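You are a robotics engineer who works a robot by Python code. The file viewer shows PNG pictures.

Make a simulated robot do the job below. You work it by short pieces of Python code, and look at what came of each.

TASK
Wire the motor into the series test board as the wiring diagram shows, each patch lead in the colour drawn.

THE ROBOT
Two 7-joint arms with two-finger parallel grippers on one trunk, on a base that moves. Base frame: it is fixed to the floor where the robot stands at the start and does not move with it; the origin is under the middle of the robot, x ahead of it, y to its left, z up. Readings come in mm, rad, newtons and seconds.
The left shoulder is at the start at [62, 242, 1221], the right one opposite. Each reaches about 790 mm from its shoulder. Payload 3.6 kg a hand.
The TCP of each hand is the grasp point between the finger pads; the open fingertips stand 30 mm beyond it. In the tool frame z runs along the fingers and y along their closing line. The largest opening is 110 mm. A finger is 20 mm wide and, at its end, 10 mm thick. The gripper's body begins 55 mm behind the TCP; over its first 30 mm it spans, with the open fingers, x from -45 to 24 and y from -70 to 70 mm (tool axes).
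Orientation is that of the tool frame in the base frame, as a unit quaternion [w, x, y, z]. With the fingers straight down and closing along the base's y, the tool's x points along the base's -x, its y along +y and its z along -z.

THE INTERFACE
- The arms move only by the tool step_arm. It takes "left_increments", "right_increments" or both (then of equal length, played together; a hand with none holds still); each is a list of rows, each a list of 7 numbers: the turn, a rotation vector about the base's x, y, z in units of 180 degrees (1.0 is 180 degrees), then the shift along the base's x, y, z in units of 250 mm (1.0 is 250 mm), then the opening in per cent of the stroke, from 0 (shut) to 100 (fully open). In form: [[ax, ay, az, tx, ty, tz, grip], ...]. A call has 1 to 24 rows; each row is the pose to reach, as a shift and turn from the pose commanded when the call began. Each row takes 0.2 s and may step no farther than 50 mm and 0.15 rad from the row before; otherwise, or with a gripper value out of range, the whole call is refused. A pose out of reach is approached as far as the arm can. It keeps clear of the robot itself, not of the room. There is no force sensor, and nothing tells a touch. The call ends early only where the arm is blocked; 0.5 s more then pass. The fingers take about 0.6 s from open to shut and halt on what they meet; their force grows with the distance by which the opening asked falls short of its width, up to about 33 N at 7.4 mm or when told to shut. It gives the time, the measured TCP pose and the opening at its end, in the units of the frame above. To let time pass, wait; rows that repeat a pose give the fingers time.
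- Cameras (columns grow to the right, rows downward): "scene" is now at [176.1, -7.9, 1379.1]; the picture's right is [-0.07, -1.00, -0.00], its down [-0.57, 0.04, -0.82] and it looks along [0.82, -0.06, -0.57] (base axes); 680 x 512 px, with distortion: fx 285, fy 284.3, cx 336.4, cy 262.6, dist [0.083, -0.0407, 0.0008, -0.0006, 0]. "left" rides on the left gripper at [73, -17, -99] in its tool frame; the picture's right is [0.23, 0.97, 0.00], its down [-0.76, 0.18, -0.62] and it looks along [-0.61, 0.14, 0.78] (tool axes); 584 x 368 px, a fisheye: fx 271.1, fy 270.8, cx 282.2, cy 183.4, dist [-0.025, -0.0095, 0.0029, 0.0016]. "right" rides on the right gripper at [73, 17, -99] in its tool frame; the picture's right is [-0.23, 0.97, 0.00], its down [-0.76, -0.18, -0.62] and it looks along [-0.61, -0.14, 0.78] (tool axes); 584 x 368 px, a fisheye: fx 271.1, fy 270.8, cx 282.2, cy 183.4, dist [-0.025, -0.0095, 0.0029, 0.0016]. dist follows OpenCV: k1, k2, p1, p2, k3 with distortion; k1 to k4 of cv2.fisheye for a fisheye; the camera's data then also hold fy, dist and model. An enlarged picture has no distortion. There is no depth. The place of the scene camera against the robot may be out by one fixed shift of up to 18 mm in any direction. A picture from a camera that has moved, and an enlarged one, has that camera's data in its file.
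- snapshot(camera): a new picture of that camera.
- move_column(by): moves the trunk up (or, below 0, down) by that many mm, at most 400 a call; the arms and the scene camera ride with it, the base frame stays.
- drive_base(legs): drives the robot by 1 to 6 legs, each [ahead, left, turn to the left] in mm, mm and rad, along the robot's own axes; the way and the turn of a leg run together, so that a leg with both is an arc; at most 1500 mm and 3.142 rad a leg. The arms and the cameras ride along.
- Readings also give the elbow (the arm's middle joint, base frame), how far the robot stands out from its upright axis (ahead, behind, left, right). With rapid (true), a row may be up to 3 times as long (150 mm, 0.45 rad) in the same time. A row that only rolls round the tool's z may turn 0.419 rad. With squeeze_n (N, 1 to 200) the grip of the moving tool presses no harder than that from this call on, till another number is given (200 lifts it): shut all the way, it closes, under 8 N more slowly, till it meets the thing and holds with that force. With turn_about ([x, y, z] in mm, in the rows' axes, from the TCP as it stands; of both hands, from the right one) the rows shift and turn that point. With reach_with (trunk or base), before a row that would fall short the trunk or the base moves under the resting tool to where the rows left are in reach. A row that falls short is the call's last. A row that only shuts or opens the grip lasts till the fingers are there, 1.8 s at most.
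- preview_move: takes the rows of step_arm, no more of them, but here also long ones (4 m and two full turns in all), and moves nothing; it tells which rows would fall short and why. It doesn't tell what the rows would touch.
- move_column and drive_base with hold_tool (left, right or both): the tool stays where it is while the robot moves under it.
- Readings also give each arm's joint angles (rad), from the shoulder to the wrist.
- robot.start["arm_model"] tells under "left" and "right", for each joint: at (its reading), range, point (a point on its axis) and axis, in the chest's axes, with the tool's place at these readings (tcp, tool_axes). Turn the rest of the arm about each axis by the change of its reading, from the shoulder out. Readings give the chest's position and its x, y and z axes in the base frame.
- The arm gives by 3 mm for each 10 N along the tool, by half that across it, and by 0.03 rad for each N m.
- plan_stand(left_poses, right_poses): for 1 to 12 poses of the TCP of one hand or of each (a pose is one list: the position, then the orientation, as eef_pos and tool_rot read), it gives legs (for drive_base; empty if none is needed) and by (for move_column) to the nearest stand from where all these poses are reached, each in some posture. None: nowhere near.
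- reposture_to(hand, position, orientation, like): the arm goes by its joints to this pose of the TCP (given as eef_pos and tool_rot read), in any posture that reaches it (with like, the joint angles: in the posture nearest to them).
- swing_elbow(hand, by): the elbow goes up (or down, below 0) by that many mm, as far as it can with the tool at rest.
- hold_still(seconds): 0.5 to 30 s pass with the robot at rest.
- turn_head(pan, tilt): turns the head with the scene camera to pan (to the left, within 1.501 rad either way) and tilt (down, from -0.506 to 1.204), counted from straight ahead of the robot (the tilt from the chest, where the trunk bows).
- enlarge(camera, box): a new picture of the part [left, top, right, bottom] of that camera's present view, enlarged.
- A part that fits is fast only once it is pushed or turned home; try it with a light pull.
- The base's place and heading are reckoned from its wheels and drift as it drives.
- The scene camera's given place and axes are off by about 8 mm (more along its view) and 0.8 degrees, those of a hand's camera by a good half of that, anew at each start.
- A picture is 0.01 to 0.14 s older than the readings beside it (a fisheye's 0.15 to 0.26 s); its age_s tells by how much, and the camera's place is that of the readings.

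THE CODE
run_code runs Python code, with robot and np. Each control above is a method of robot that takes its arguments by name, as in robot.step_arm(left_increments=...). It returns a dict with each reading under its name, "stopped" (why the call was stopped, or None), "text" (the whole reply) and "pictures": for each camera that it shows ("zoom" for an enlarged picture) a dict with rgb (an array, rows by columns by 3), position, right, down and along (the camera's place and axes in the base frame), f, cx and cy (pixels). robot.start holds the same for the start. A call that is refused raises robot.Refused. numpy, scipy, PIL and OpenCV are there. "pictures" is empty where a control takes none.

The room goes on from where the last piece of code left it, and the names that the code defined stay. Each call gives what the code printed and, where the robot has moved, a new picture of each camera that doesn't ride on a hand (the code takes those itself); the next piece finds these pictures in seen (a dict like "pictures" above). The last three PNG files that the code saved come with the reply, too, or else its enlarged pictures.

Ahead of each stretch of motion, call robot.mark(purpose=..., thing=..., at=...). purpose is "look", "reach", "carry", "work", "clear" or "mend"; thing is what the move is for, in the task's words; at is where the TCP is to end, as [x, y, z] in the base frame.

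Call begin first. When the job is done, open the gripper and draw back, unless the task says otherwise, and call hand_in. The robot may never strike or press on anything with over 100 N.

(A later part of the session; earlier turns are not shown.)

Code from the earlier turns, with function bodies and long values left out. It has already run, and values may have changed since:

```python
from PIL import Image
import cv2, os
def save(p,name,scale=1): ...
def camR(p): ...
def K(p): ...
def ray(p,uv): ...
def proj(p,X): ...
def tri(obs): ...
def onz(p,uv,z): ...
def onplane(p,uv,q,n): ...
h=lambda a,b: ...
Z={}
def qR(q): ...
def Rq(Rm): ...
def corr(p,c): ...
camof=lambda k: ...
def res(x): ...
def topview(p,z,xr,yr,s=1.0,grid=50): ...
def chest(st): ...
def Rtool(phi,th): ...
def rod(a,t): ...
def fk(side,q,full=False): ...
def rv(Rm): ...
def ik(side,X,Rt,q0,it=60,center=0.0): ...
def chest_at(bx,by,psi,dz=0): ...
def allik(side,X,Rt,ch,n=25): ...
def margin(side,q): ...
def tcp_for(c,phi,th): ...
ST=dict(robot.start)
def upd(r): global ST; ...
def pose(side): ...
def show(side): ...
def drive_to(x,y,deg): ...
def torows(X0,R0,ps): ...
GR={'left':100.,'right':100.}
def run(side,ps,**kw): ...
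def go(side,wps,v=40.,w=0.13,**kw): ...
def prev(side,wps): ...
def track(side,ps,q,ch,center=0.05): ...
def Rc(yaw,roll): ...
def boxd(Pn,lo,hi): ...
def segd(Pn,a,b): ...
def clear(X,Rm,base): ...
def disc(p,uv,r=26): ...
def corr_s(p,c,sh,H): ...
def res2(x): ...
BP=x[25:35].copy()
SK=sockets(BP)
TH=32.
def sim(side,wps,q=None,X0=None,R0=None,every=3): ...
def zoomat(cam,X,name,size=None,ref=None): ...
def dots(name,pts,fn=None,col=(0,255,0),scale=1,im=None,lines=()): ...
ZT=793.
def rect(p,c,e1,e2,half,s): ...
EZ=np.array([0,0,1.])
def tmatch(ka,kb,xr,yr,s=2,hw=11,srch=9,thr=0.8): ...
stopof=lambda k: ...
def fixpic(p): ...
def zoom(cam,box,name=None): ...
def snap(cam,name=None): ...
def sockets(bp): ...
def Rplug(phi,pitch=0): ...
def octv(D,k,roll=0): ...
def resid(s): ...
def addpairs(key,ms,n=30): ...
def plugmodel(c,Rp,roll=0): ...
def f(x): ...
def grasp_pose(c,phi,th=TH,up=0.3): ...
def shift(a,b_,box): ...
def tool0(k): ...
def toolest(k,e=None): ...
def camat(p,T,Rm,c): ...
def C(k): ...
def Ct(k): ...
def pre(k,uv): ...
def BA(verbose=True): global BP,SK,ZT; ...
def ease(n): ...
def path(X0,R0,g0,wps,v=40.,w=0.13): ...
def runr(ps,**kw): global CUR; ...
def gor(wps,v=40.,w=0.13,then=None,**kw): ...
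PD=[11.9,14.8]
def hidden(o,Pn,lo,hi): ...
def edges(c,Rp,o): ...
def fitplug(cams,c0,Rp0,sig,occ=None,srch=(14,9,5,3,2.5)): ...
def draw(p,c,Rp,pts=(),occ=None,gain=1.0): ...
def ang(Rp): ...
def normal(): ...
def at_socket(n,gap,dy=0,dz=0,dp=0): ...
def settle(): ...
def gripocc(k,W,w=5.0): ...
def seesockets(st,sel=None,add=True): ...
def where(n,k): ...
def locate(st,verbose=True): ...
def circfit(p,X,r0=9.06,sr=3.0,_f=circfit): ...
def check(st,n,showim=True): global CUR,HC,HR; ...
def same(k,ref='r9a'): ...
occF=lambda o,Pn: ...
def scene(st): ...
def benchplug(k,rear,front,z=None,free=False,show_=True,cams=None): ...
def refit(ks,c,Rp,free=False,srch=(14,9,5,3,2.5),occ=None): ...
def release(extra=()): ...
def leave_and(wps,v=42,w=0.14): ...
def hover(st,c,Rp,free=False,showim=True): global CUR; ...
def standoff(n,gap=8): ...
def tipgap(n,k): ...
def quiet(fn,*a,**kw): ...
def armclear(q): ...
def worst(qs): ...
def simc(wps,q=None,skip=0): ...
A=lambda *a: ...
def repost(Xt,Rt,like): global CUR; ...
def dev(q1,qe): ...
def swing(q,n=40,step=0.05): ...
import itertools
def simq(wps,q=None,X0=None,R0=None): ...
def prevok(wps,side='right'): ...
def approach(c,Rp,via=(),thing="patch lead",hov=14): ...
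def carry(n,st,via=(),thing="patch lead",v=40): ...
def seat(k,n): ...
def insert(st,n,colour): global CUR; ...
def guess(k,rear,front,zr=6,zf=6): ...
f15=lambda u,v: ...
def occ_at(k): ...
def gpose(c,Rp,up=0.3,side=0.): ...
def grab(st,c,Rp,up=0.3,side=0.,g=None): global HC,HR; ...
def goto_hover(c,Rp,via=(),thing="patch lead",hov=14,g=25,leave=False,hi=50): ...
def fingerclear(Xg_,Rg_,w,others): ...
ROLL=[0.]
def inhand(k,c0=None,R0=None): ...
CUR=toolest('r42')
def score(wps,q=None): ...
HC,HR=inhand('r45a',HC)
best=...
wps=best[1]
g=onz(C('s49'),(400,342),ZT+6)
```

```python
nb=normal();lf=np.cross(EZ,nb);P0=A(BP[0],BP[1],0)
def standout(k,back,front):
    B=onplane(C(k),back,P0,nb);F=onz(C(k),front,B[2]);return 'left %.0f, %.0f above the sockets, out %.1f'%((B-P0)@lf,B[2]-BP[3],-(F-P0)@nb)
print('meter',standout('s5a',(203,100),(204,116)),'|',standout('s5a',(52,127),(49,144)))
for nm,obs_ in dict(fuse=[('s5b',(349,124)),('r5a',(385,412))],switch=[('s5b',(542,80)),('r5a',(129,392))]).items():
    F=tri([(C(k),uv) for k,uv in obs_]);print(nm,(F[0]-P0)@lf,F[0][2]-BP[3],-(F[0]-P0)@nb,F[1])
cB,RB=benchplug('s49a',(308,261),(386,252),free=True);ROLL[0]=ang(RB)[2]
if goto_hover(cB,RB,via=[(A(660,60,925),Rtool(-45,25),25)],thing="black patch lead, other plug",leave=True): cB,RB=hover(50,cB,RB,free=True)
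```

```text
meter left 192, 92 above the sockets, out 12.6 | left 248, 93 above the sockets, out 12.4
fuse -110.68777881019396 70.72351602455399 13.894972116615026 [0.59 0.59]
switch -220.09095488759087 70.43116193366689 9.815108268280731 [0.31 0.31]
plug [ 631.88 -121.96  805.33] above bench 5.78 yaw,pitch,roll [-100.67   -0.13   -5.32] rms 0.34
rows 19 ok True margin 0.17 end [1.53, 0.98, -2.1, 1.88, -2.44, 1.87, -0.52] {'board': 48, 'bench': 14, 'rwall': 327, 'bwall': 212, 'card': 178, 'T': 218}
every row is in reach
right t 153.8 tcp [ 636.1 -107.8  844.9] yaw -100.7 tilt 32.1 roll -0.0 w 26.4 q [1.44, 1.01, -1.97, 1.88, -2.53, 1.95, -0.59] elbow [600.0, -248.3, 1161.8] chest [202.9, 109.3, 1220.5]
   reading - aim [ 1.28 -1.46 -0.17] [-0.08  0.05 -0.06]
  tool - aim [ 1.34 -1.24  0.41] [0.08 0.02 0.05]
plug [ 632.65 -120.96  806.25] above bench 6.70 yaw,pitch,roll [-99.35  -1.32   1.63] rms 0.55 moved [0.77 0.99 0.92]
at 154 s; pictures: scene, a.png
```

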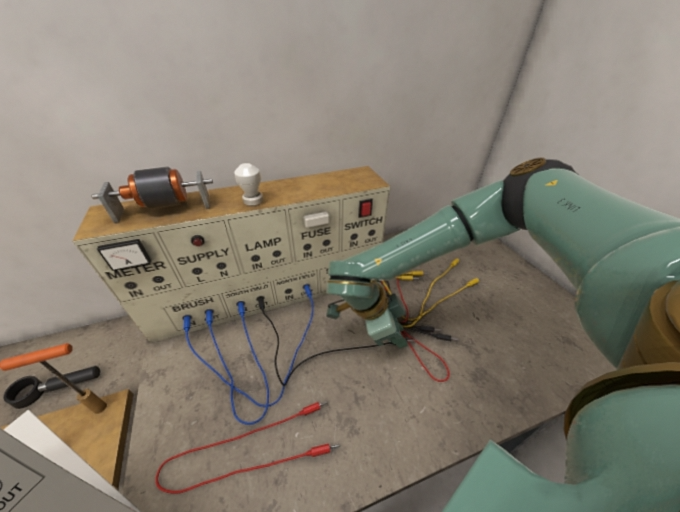

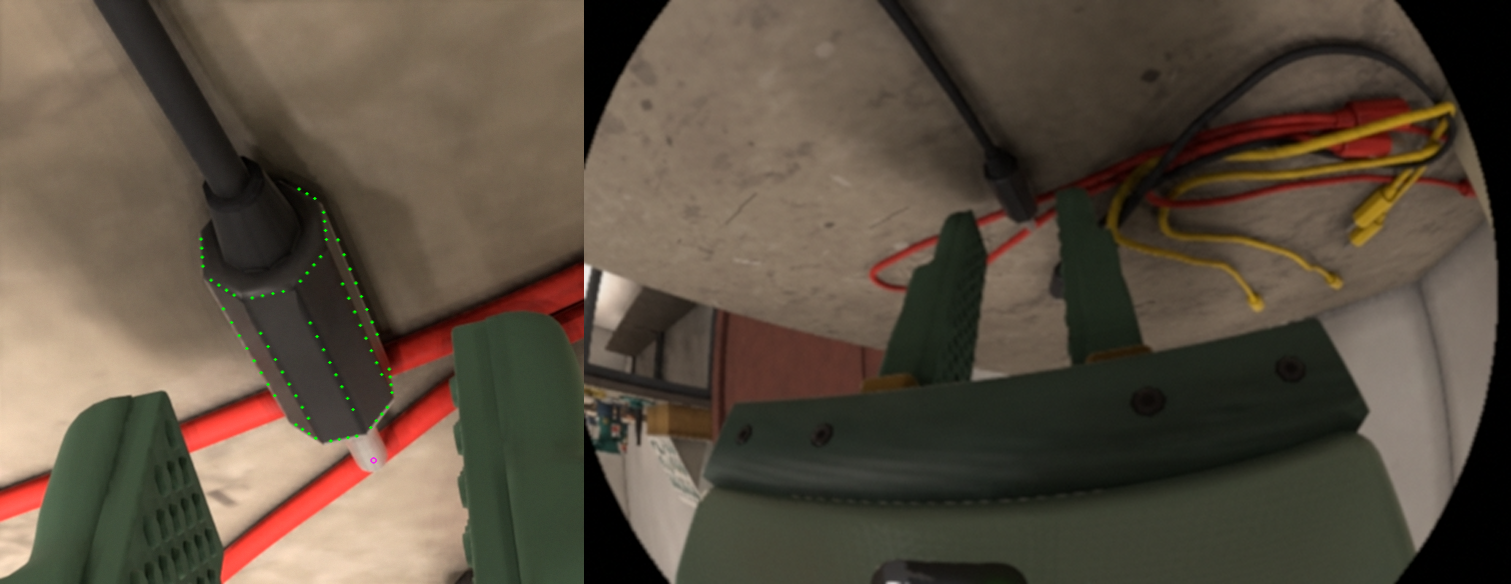

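```python
def grab(st,c,Rp,up=0.3,side=0.,g=None,back=0.):
    global HC,HR
    Xg_,Rg_=gpose(c-back*Rp[:,0],Rp,up,side);g=GR['right'] if g is None else g;ROLL[0]=ang(Rp)[2]
    quiet(gor,[((Xg_+CUR[0])/2*[0,0,1]+Xg_*[1,1,0],Rg_,g),(Xg_,Rg_,g)],v=7,then=0)
    print('grip',ST['right_width'],'reading - aim',pose('right')[0]-CUR[0],ST['stopped'])
    k='r%d'%st;snap('right',k);zoomat('right',c,k+'a',ref=Z[k]);HC,HR=inhand(k+'a',A(-0.3-0.85*back,0,30+0.53*back))
    Image.fromarray(np.hstack([draw(Ct(k+'a'),HC,HR,occ=occF,gain=1.8),cv2.resize(Z[k]['rgb'],(927,584),interpolation=cv2.INTER_CUBIC)])).save('a.png')
    return 9.5<ST['right_width']<12.5
if grab(51,cB,RB,up=0.0,back=1.5): carry('MI',52,via=[(A(650,30,930),Rtool(-50,25),0),(A(665,220,990),Rtool(-10,TH),0)],thing="black patch lead to METER IN")
```

```text
grip 10.9 reading - aim [-0.07  1.5   0.87] None
in hand [-1.2   0.03 31.77] yaw,pitch,roll [ 0.34 -0.56  1.08] rms 0.66 tip [-29.02   0.23  49.53]
rows 22 ok True margin 0.32 end [1.78, -0.08, -1.97, 1.07, -2.31, 1.48, -1.93] {'board': 34, 'bench': 45, 'rwall': 332, 'bwall': 198, 'card': 44, 'T': 34}
every row is in reach
right t 160.5 tcp [721.  365.9 994.6] yaw 4.2 tilt 32.6 roll 0.2 w 11.0 q [1.74, -0.07, -1.89, 1.06, -2.42, 1.55, -1.97] elbow [585.6, 75.7, 1223.3] chest [203.0, 109.6, 1220.1]
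   reading - aim [-0.7   2.66 -0.99] [ 0.2   0.02 -0.28]
in hand [-1.42  0.03 31.82] yaw,pitch,roll [ 0.34 -0.61  1.21] rms 0.52 tip [-29.21   0.23  49.6 ]
  located by 5 sockets [-1.03 -0.32  0.18] [ 0.01  0.   -0.05] rms 0.30
tip from MI : gap 9.04 left 2.20 up -0.63 | yaw err -0.30 pitch -0.09
  tool - aim [-1.42  2.27 -0.64] [ 0.19  0.06 -0.3 ]
at 161 s; pictures: scene, a.png
```

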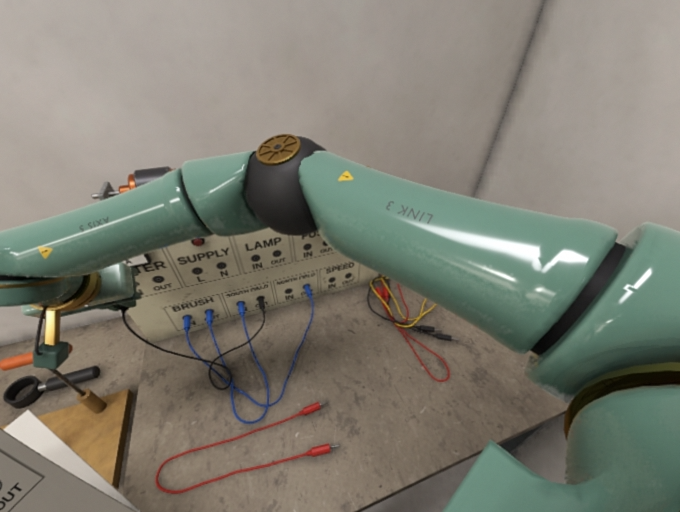

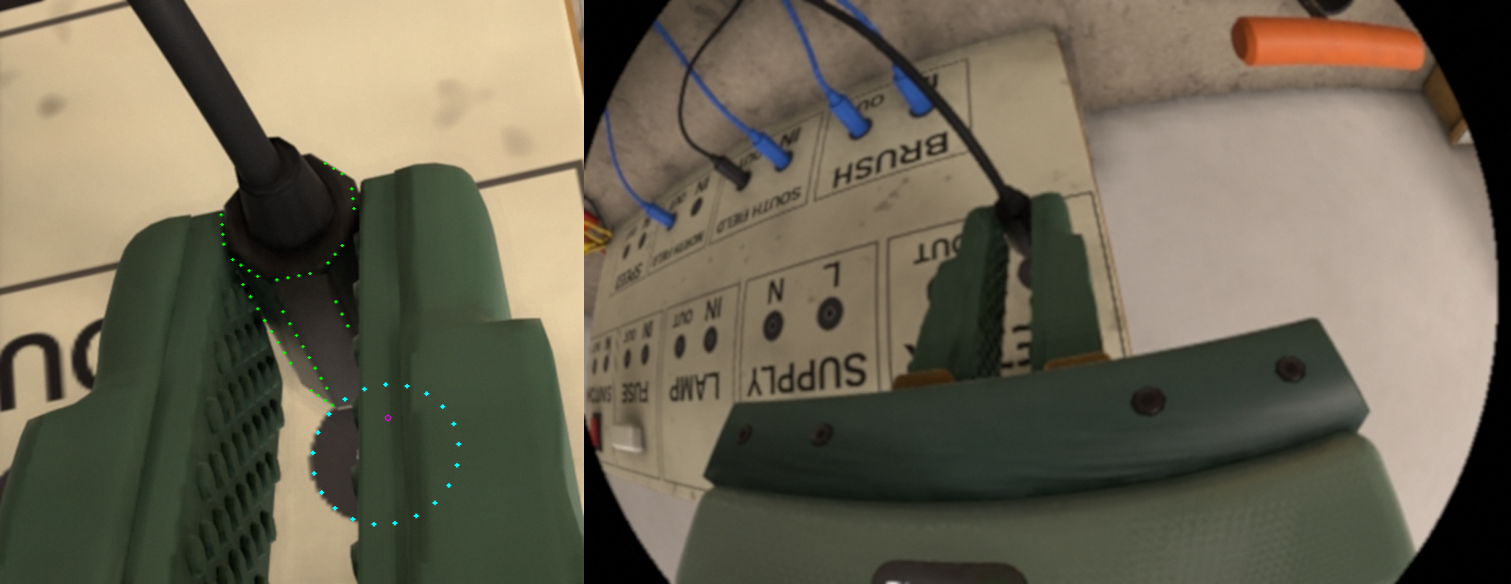

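```python
ok=insert(52,'MI','black')
scene(55);zoomat('scene',SK['MI']+[-25,0,25],'s55a',ref=Z['s55']);save(Z['s55a'],'b.png')
```

```text
tip from MI : gap -4.89 left 0.18 up 0.63 | yaw err 0.61 pitch -0.16
tip from MI : gap -17.58 left 0.10 up 0.45 | yaw err 0.33 pitch -0.15
  pressed by 6.6, seat 6.00
tip from MI : gap -17.25 left 0.22 up 0.66 | yaw err 0.49 pitch 0.22
  tool - aim [ 0.43 -0.2   0.35] [ 0.04 -0.03  0.51]
  seat 5.95
HOME t 164.8 None
at 165 s; pictures: scene, a.png, b.png
```

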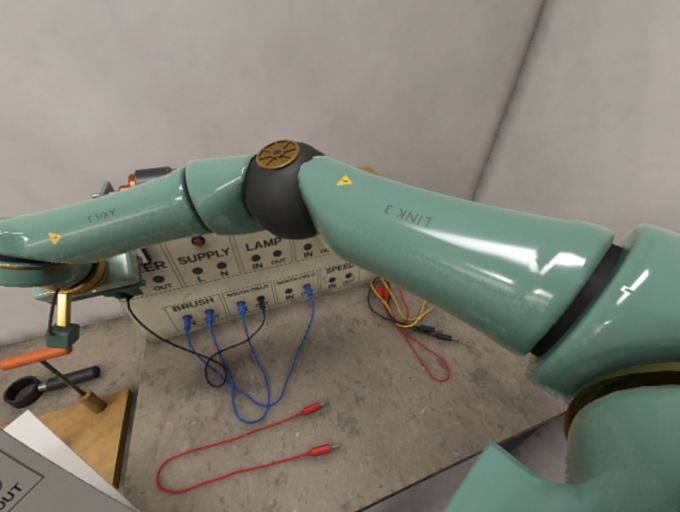

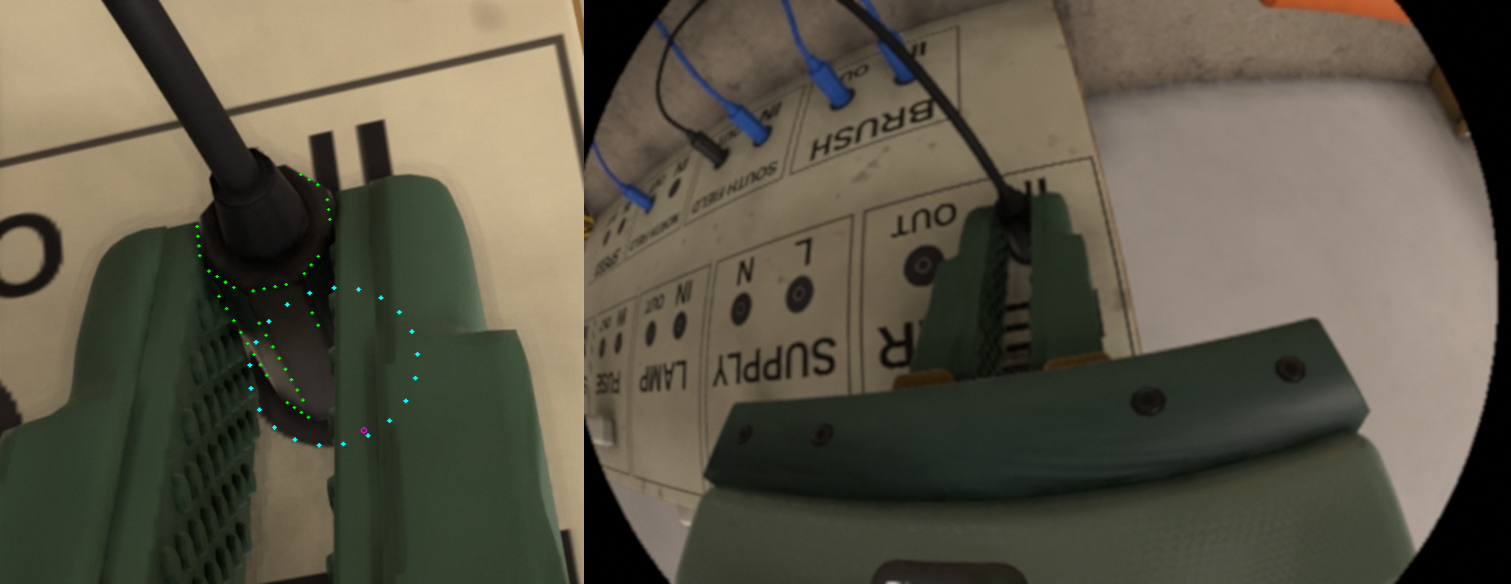

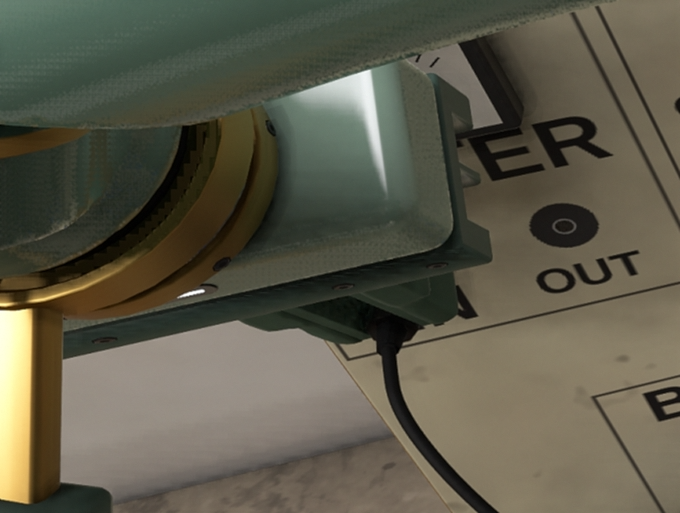

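```python
X,Rm=CUR;wps=[(A(670,230,1020),Rtool(-10,TH),25),(A(690,30,1000),Rtool(-35,28),25),(A(700,-70,985),Rtool(-50,28),25)]
full=[(X-40*Rm[:,2],Rm,25)]+wps;simc(full,skip=2)
if prevok(full):
    robot.mark(purpose="reach",thing="yellow patch lead",at=[770,-400,832])
    leave_and(wps);settle()
    snap('right','r56');scene(56);zoom('right',[150,10,400,235],'r56a');save(Z['r56a'],'a.png',2)
```

```text
rows 14 ok True margin 0.30 end [2.03, 1.08, -2.21, 2.14, -2.57, 1.89, -1.33] {'board': 57, 'bench': 154, 'rwall': 304, 'bwall': 221, 'card': 64, 'T': 94}
every row is in reach
right t 168.6 tcp [702.3 -74.  987.5] yaw -49.9 tilt 27.8 roll 0.1 w 26.8 q [1.99, 1.11, -2.15, 2.15, -2.6, 1.94, -1.39] elbow [583.2, -271.7, 1247.7] chest [203.2, 108.9, 1218.8]
   reading - aim [ 2.3 -4.   2.5] [0.19 0.08 0.05]
at 169 s; pictures: scene, a.png
```

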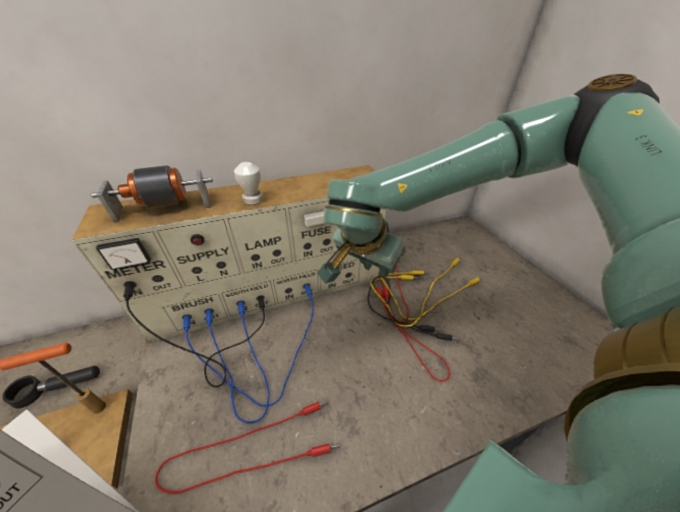

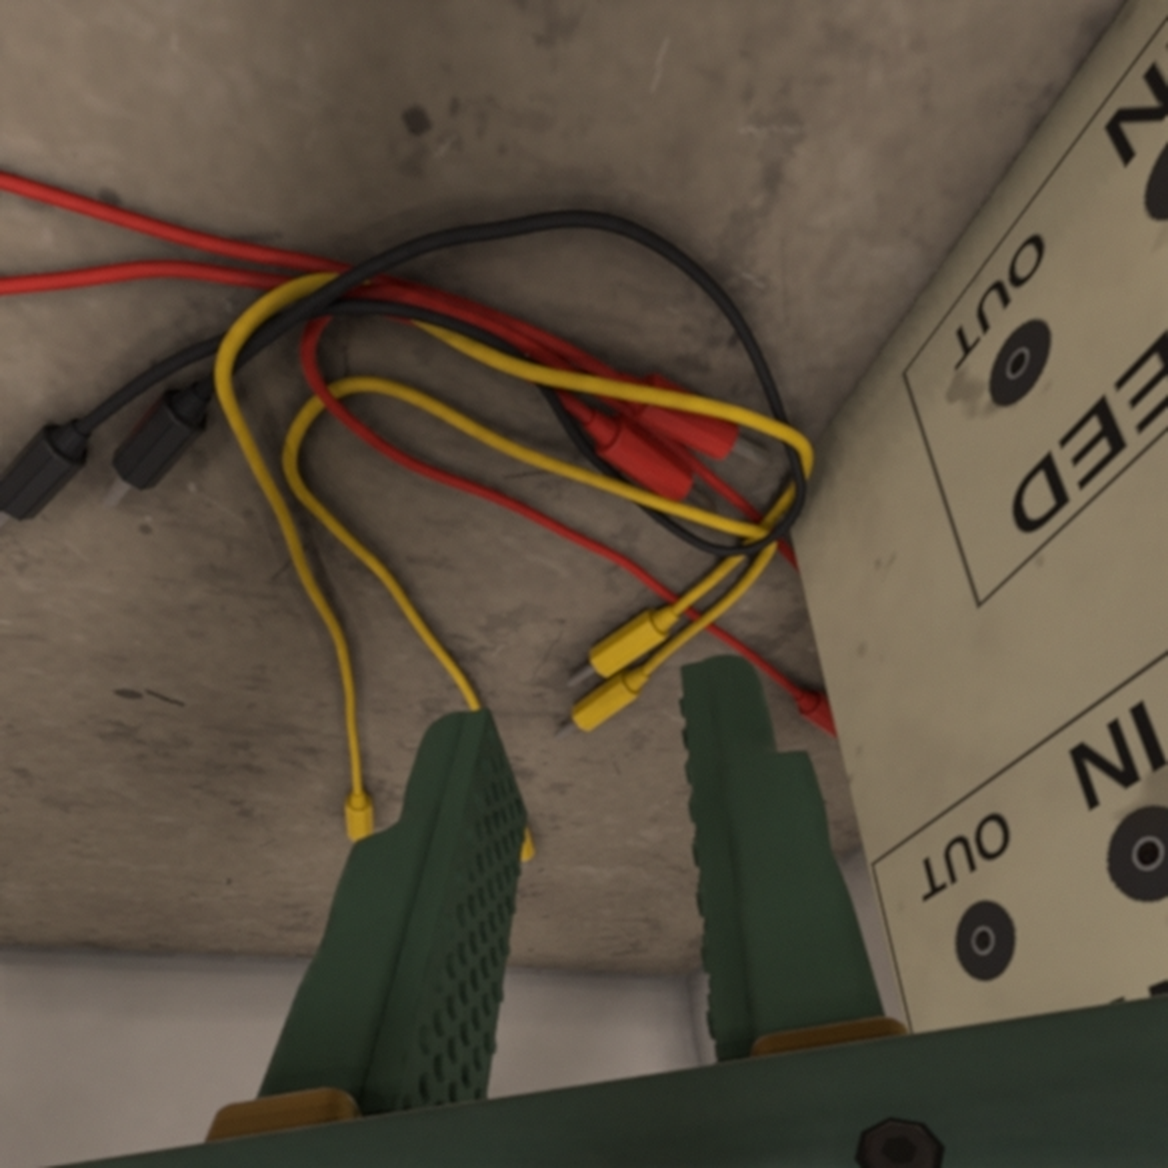

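```python
zoom('scene',[400,235,513,320],'s56a');save(Z['s56a'],'a.png')
g=onz(C('s56'),(454,262),ZT+6);print(g,onz(C('s56'),(471,283),ZT+6))
for uv in[(330,395),(765,540),(360,290)]: print(tri([(C('r56a'),(uv[0]/2,uv[1]/2))]*1+[(C('s45a'),(np.array({330:(428,402),765:(310,213),360:(375,425)}[uv[0]])/1.4))]))
```

```text
[ 831.41 -380.01  805.55] [ 746.12 -375.35  805.55]
(array([ 686.99, -168.25,  799.22]), array([0.46, 0.46]))
(array([ 823.09, -154.8 ,  813.72]), array([0.58, 0.58]))
(array([ 687.86, -140.62,  789.75]), array([0.94, 0.94]))
at 169 s; pictures: a.png
```

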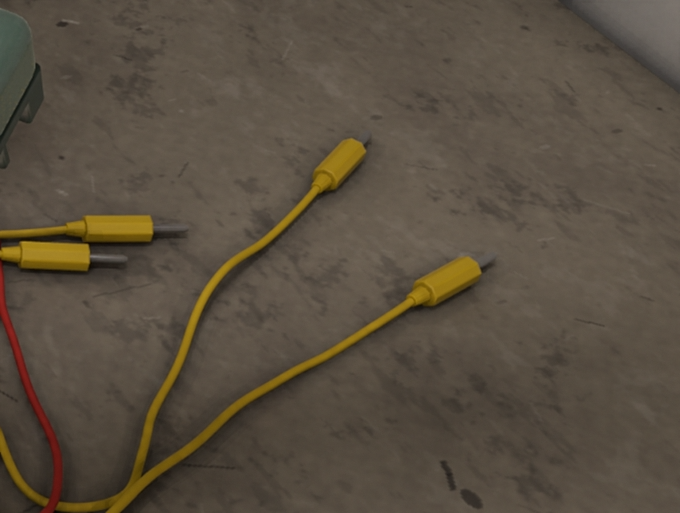

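```python
cB,RB=benchplug('s56a',(325,180),(355,149),free=True)
if goto_hover(cB,RB,via=[(A(730,-230,960),Rtool(-55,28),25)],thing="yellow patch lead"): cB,RB=hover(57,cB,RB,free=True)
```

```text
plug [ 832.   -383.52  805.22] above bench 5.66 yaw,pitch,roll [-57.83   1.04   5.37] rms 0.28
rows 13 ok True margin 0.15 end [1.45, 1.32, -2.03, 1.22, -2.36, 1.03, -1.65] {'board': 54, 'bench': 14, 'rwall': 197, 'bwall': 133, 'card': 395, 'T': 468}
every row is in reach
right t 172.2 tcp [ 822.8 -372.5  845.3] yaw -57.5 tilt 32.1 roll -0.3 w 26.8 q [1.59, 1.3, -2.22, 1.21, -2.3, 0.98, -1.62] elbow [548.8, -319.9, 1185.1] chest [203.2, 108.8, 1218.8]
   reading - aim [-0.74 -2.44  0.34] [-0.2  0.2  0.3]
  tool - aim [-0.08 -1.92 -0.01] [-0.31  0.17  0.24]
plug [ 829.87 -380.86  807.01] above bench 7.46 yaw,pitch,roll [-58.56  -1.36   1.32] rms 0.28 moved [-2.14  2.66  1.79]
at 173 s; pictures: scene, a.png
```

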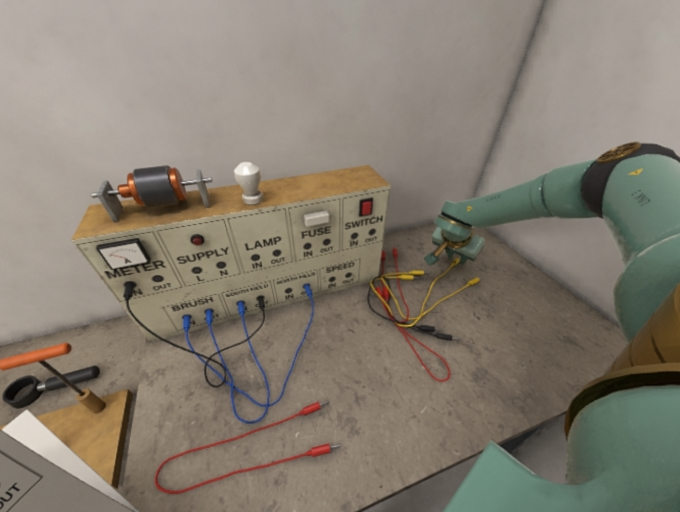

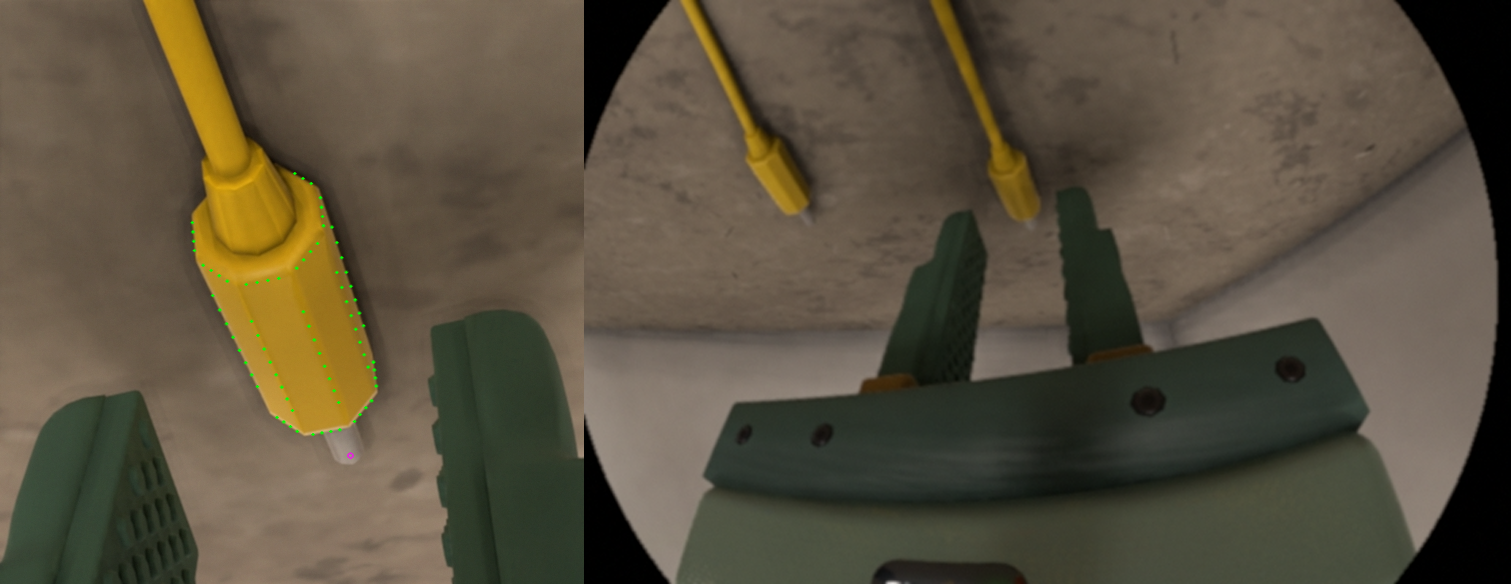

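```python
PDS=dict(blue=[11.76,14.85],yellow=[11.93,14.95],black=[11.82,14.85],red=[11.8,14.85]);PD[:]=PDS['yellow']
c,Rp,e=fitplug([C('r57a')],A(831.5,-383,ZT+6),Rplug(-58),[3,3,0.6,3,1,8],occ_at('r57'),(20,12,7,4,3,2.5));print(c,c[2]-ZT,ang(Rp),e);cB,RB=c,Rp
print(grab(58,cB,RB,up=0.1))
X,Rm=CUR
def scoreall(wps,q=None):
    qs_,ok=simq(wps,q);return (round(float(min(margin('right',a) for a in qs_)),2) if ok else -1),qs_[-1]
for yw,th in itertools.product((-80,-115),(20,40)):
    wps=[(X+[-10,-5,45],Rm,0,22),(A(700,-440,900),Rtool((yw-58)/2,TH),0),(A(540,-480,920),Rtool(yw,th),0),(A(470,-495,1020),Rtool(yw,th),0),(A(470,-500,1160),Rtool(yw,th+10),0)]
    m,q=scoreall(wps);print(yw,th,m,q.round(2),armclear(q))
```

```text
[ 830.62 -382.7   805.64] 6.087153195764813 [-58.36  -0.63   1.18] 0.36909111249989573
grip 10.7 reading - aim [ 1.02 -0.93  1.22] None
in hand [ 0.37  0.03 30.9 ] yaw,pitch,roll [ 0.35 -0.16  1.26] rms 0.59 tip [-27.57   0.23  48.46]
True
-80 20 -1 [-0.01  2.57 -1.65  1.84 -0.04  0.34 -3.  ] {'board': 434, 'bench': 268, 'rwall': 44, 'bwall': 467, 'card': 585, 'T': 821}
-80 40 -1 [ 1.54  2.57 -1.29  2.26 -2.86  2.02 -2.3 ] {'board': 392, 'bench': 334, 'rwall': 97, 'bwall': 460, 'card': 630, 'T': 802}
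-115 20 0.01 [ 1.13  2.55 -1.21  1.97 -2.27  1.97 -1.83] {'board': 389, 'bench': 328, 'rwall': 97, 'bwall': 437, 'card': 683, 'T': 850}
-115 40 0.02 [ 0.86  2.54 -1.24  2.12 -2.43  1.91 -1.53] {'board': 354, 'bench': 332, 'rwall': 92, 'bwall': 412, 'card': 639, 'T': 796}
at 174 s; pictures: scene, a.png
```

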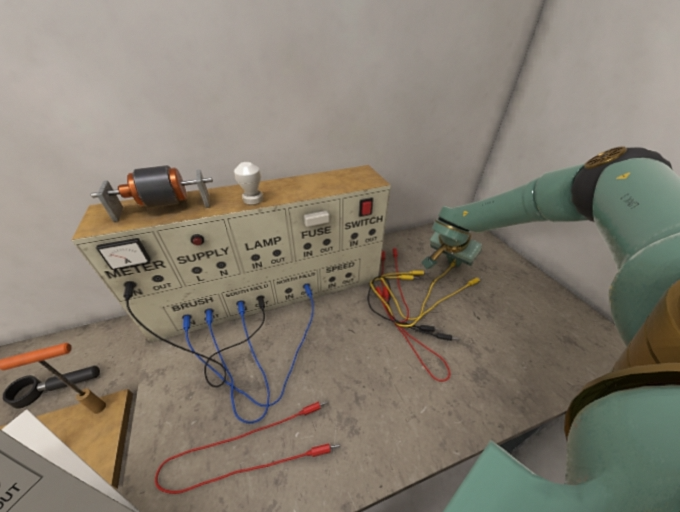

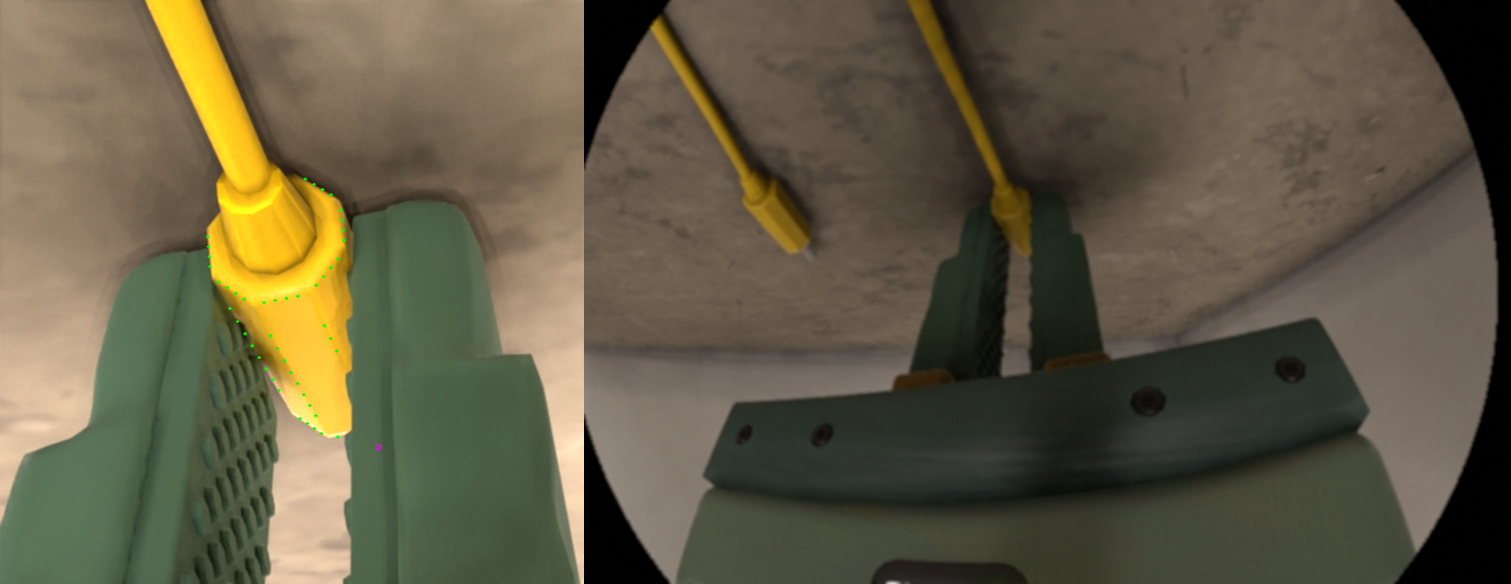

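```python
best=None
for yw,th,xx in itertools.product((-80,-110),(30,50),(580,630)):
    wps=[(X+[-10,-5,45],Rm,0,22),(A(720,-450,900),Rtool((yw-58)/2,TH),0),(A(xx,-495,940),Rtool(yw,(th+TH)/2),0),(A(xx,-505,1100),Rtool(yw,th),0),(A(xx+20,-505,1250),Rtool(yw,th+10),0)]
    m,q=scoreall(wps);print(yw,th,xx,m,q.round(2),armclear(q)['rwall'])
    if best is None or m-(xx-580)/1000>best[0]: best=(m-(xx-580)/1000,wps)
wps=best[1];simc(wps,skip=2)
if best[0]>0.03 and prevok(wps):
    robot.mark(purpose="carry",thing="yellow patch lead out of the heap",at=wps[-1][0].tolist())
    gor(wps,v=34,w=0.14)
    scene(59);zoom('scene',[350,200,570,400],'s59a');save(Z['s59a'],'a.png',1.5)
```

```text
-80 30 580 0.18 [ 0.98  2.38 -0.87  1.79 -2.32  1.83 -2.27] 85
-80 30 630 0.31 [ 0.86  2.24 -0.76  1.64 -2.38  1.88 -2.3 ] 81
-80 50 580 0.07 [ 0.84  2.48 -0.96  2.02 -2.56  1.66 -1.87] 81
-80 50 630 0.11 [ 0.69  2.37 -0.85  1.87 -2.54  1.67 -1.87] 77
-110 30 580 0.26 [ 0.67  2.31 -0.76  1.57 -2.37  2.15 -2.03] 79
-110 30 630 0.32 [ 0.48  2.19 -0.58  1.38 -2.42  2.19 -2.09] 75
-110 50 580 0.19 [ 0.45  2.38 -0.8   1.73 -2.48  2.07 -1.79] 76
-110 50 630 0.1 [ 0.27  2.29 -0.64  1.53 -2.48  2.09 -1.85] 71
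rows 19 ok True margin 0.32 end [0.49, 2.19, -0.58, 1.38, -2.42, 2.19, -2.09] {'board': 102, 'bench': 48, 'rwall': 75, 'bwall': 154, 'card': 605, 'T': 658}
every row is in reach
right t 178.6 tcp [ 652.6 -505.2 1252.1] yaw -109.8 tilt 39.7 roll 0.2 w 10.8 q [0.48, 2.2, -0.58, 1.37, -2.4, 2.17, -2.08] elbow [403.1, -351.5, 1385.2] chest [202.6, 109.9, 1220.5]
   reading - aim [ 2.6 -0.2  2.1] [ 0.16 -0.32  0.17]
at 179 s; pictures: scene, a.png
```

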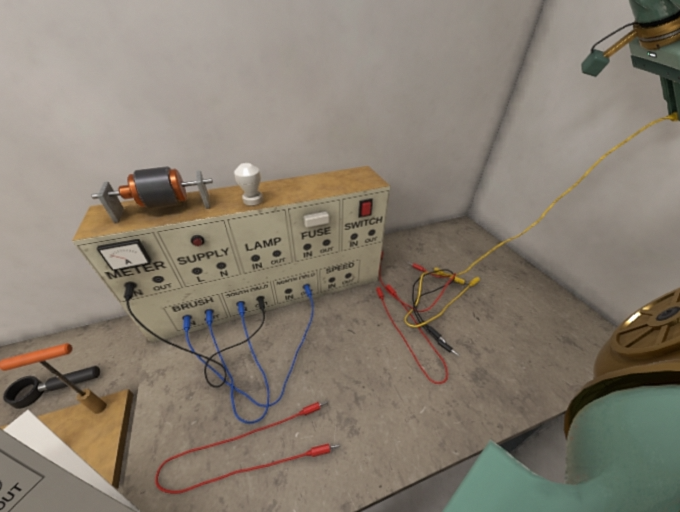

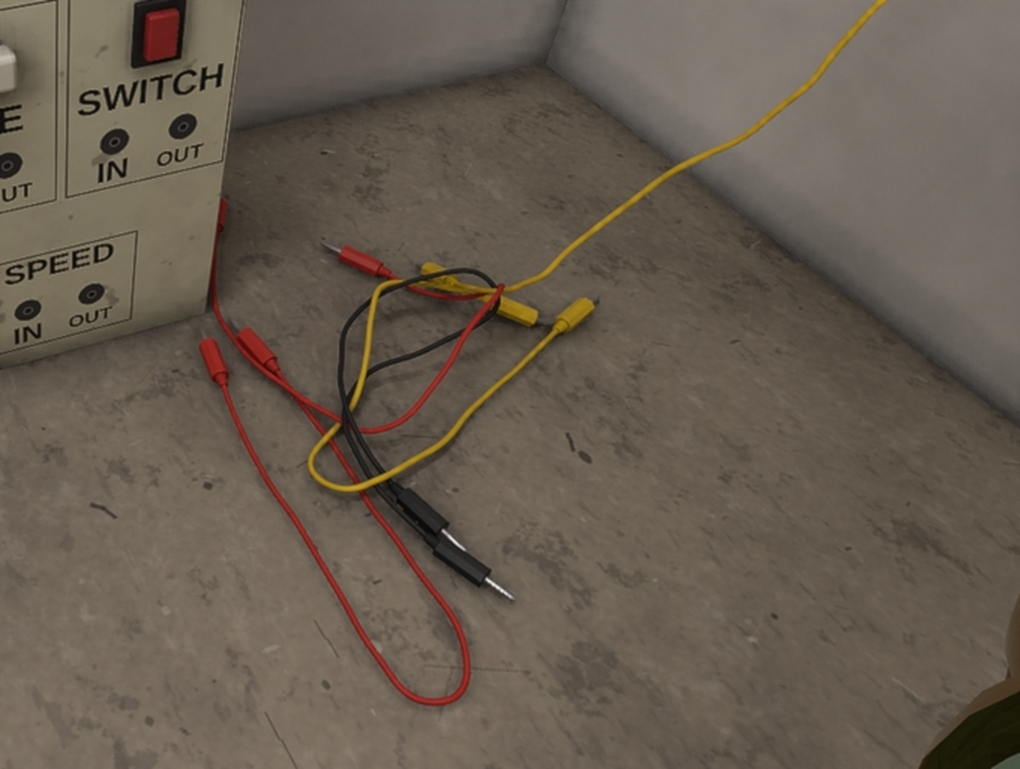

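```python
wps=[(A(610,-520,1300),Rtool(-110,45),0),(A(575,-520,1355),Rtool(-110,50),0)]
simc(wps)
if prevok(wps):
    robot.mark(purpose="carry",thing="yellow patch lead out of the heap",at=wps[-1][0].tolist())
    gor(wps,v=30,w=0.14);settle()
    scene(60);zoom('scene',[370,220,560,380],'s60a');save(Z['s60a'],'a.png',1.5)
```

```text
rows 5 ok True margin 0.10 end [0.56, 2.47, -0.67, 1.45, -2.44, 2.21, -2.27] {'board': 340, 'bench': 439, 'rwall': 63, 'bwall': 267, 'card': 643, 'T': 859}
every row is in reach
right t 180.6 tcp [ 575.5 -519.1 1356.5] yaw -110.5 tilt 49.8 roll -0.0 w 10.7 q [0.53, 2.48, -0.69, 1.44, -2.38, 2.17, -2.25] elbow [350.1, -314.6, 1443.9] chest [202.4, 110.1, 1220.6]
   reading - aim [0.5 0.9 1.5] [ 0.18 -0.05 -0.49]
at 181 s; pictures: scene, a.png
```

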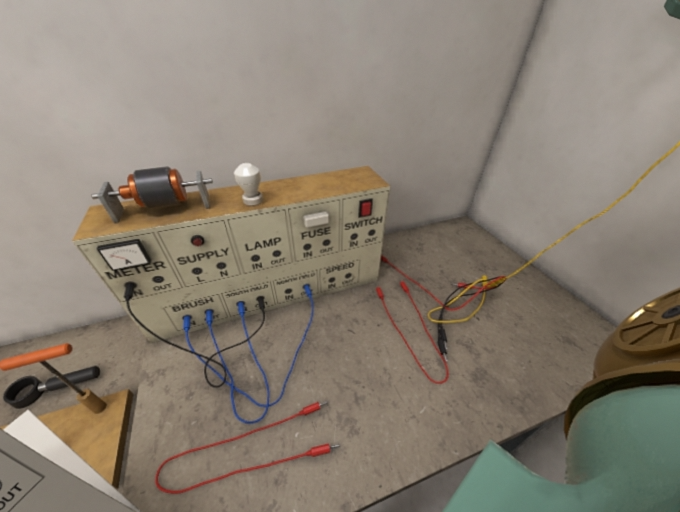

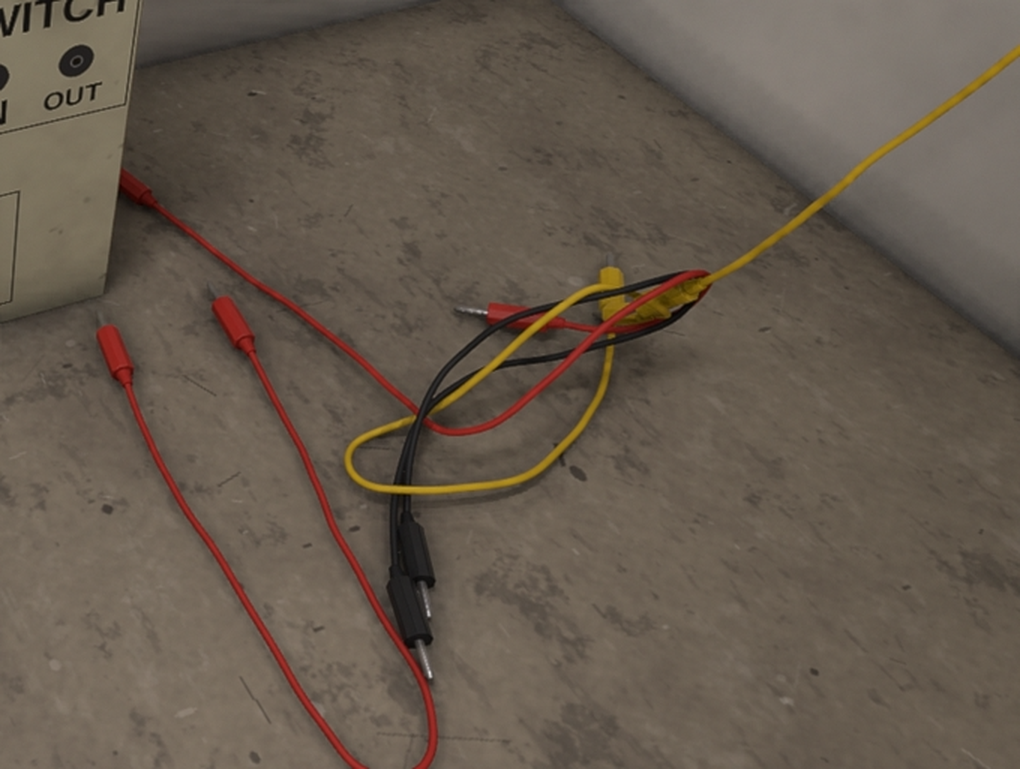

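```python
zoom('scene',[455,255,525,310],'s60b');print(CUR[0]);o,d=ray(C('s60a'),(705/1.5,283/1.5))
for t in range(560,760,25): Pq=o+t*d;print(Pq.round(),np.linalg.norm(Pq-(CUR[0]+CUR[1]@HC)).round())
```

```text
[ 575. -520. 1355.]
[ 583. -255. 1012.] 432.0
[ 594. -271.  996.] 434.0
[ 606. -287.  981.] 438.0
[ 617. -303.  966.] 442.0
[ 629. -319.  951.] 448.0
[ 641. -336.  936.] 456.0
[ 652. -352.  920.] 464.0
[ 664. -368.  905.] 474.0
at 181 s; pictures: 547_zoom.png
```

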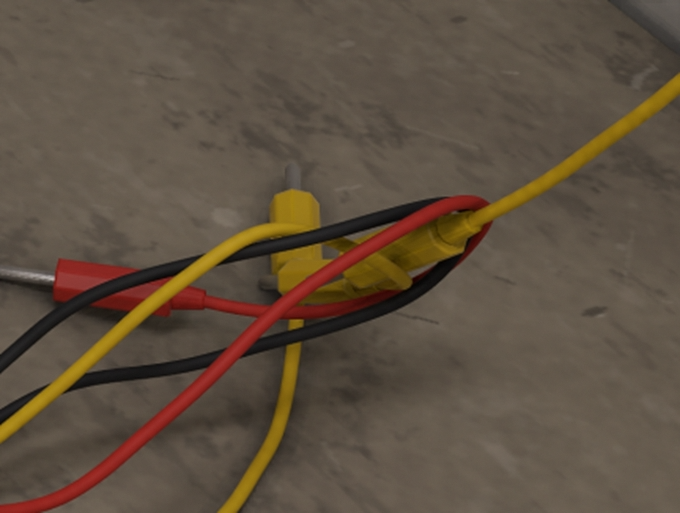

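```python
wps=[(A(630,-480,1420),Rtool(-100,55),0),(A(680,-430,1500),Rtool(-85,65),0)]
simc(wps)
if prevok(wps):
    robot.mark(purpose="mend",thing="yellow patch lead caught in the heap",at=wps[-1][0].tolist())
    gor(wps,v=38,w=0.14);settle()
    scene(61);zoom('scene',[380,200,570,370],'s61a');save(Z['s61a'],'a.png',1.5)
```

```text
rows 7 ok True margin 0.04 end [0.27, 2.52, -0.17, 1.25, -2.56, 2.13, -2.58] {'board': 409, 'bench': 544, 'rwall': 73, 'bwall': 270, 'card': 598, 'T': 839}
every row is in reach
right t 183.0 tcp [ 682.1 -428.6 1500.5] yaw -84.8 tilt 64.9 roll -0.0 w 10.7 q [0.25, 2.57, -0.23, 1.24, -2.44, 2.05, -2.52] elbow [394.6, -258.0, 1478.5] chest [202.3, 110.0, 1220.9]
   reading - aim [2.1 1.4 0.5] [0.09 0.03 0.17]
at 184 s; pictures: scene, a.png
```

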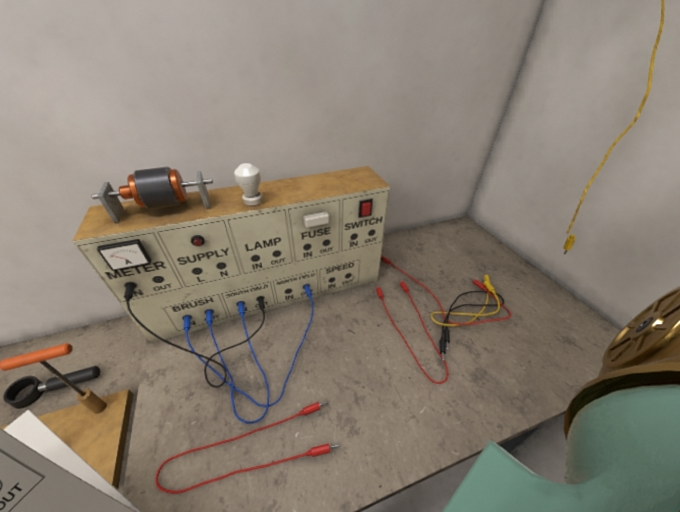

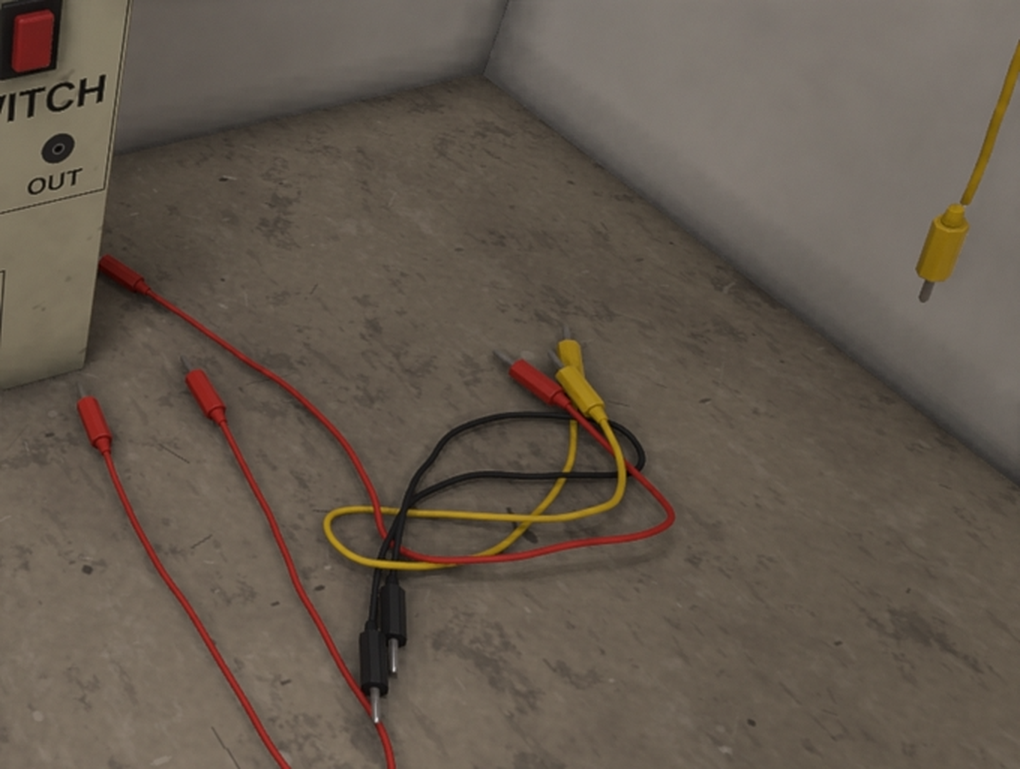

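```python
snap('right','r61');zoomat('right',CUR[0]+CUR[1]@HC,'r61a',ref=Z['r61']);HC,HR=inhand('r61a',HC);os.remove('a.png')
cands=[]
for py,pz,yw,th in itertools.product((-130,-190),(1000,1080),(-25,5),(20,32)):
    wps=[(A(670,-200,1470),Rtool(-45,55),0),(A(650,-110,1365),Rtool(-30,38),0,26),(A(655,-40,1285),Rtool(-20,32),0,28),(A(690,py,pz+60),Rtool(yw,th),0),(A(700,py-10,pz-30),Rtool(yw,th),0)]+standoff('PO')
    m,q=scoreall(wps);cands.append((m if q[0]>0.6 and q[1]<1.5 else -1,py,pz,yw,th,wps,q))
for c_ in sorted(cands,key=lambda c:-c[0])[:6]: print(c_[:5],c_[6].round(2))
```

```text
in hand [-0.08  0.03 31.66] yaw,pitch,roll [ 0.35 -0.78  1.42] rms 0.46 tip [-27.83   0.23  49.52]
(-1, -130, 1000, -25, 20) [-1.08  2.18  0.39  1.97 -2.84  0.88 -1.37]
(-1, -130, 1000, -25, 32) [-1.08  2.18  0.39  1.97 -2.84  0.88 -1.37]
(-1, -130, 1000, 5, 20) [ 1.75  1.17 -2.29  1.97 -2.84  1.05 -1.73]
(-1, -130, 1000, 5, 32) [ 1.75  1.17 -2.29  1.97 -2.84  1.05 -1.73]
(-1, -130, 1080, -25, 20) [-1.08  2.18  0.39  1.97 -2.84  0.88 -1.37]
(-1, -130, 1080, -25, 32) [-1.08  2.18  0.39  1.97 -2.84  0.88 -1.37]
at 187 s; pictures: 555_zoom.png
```

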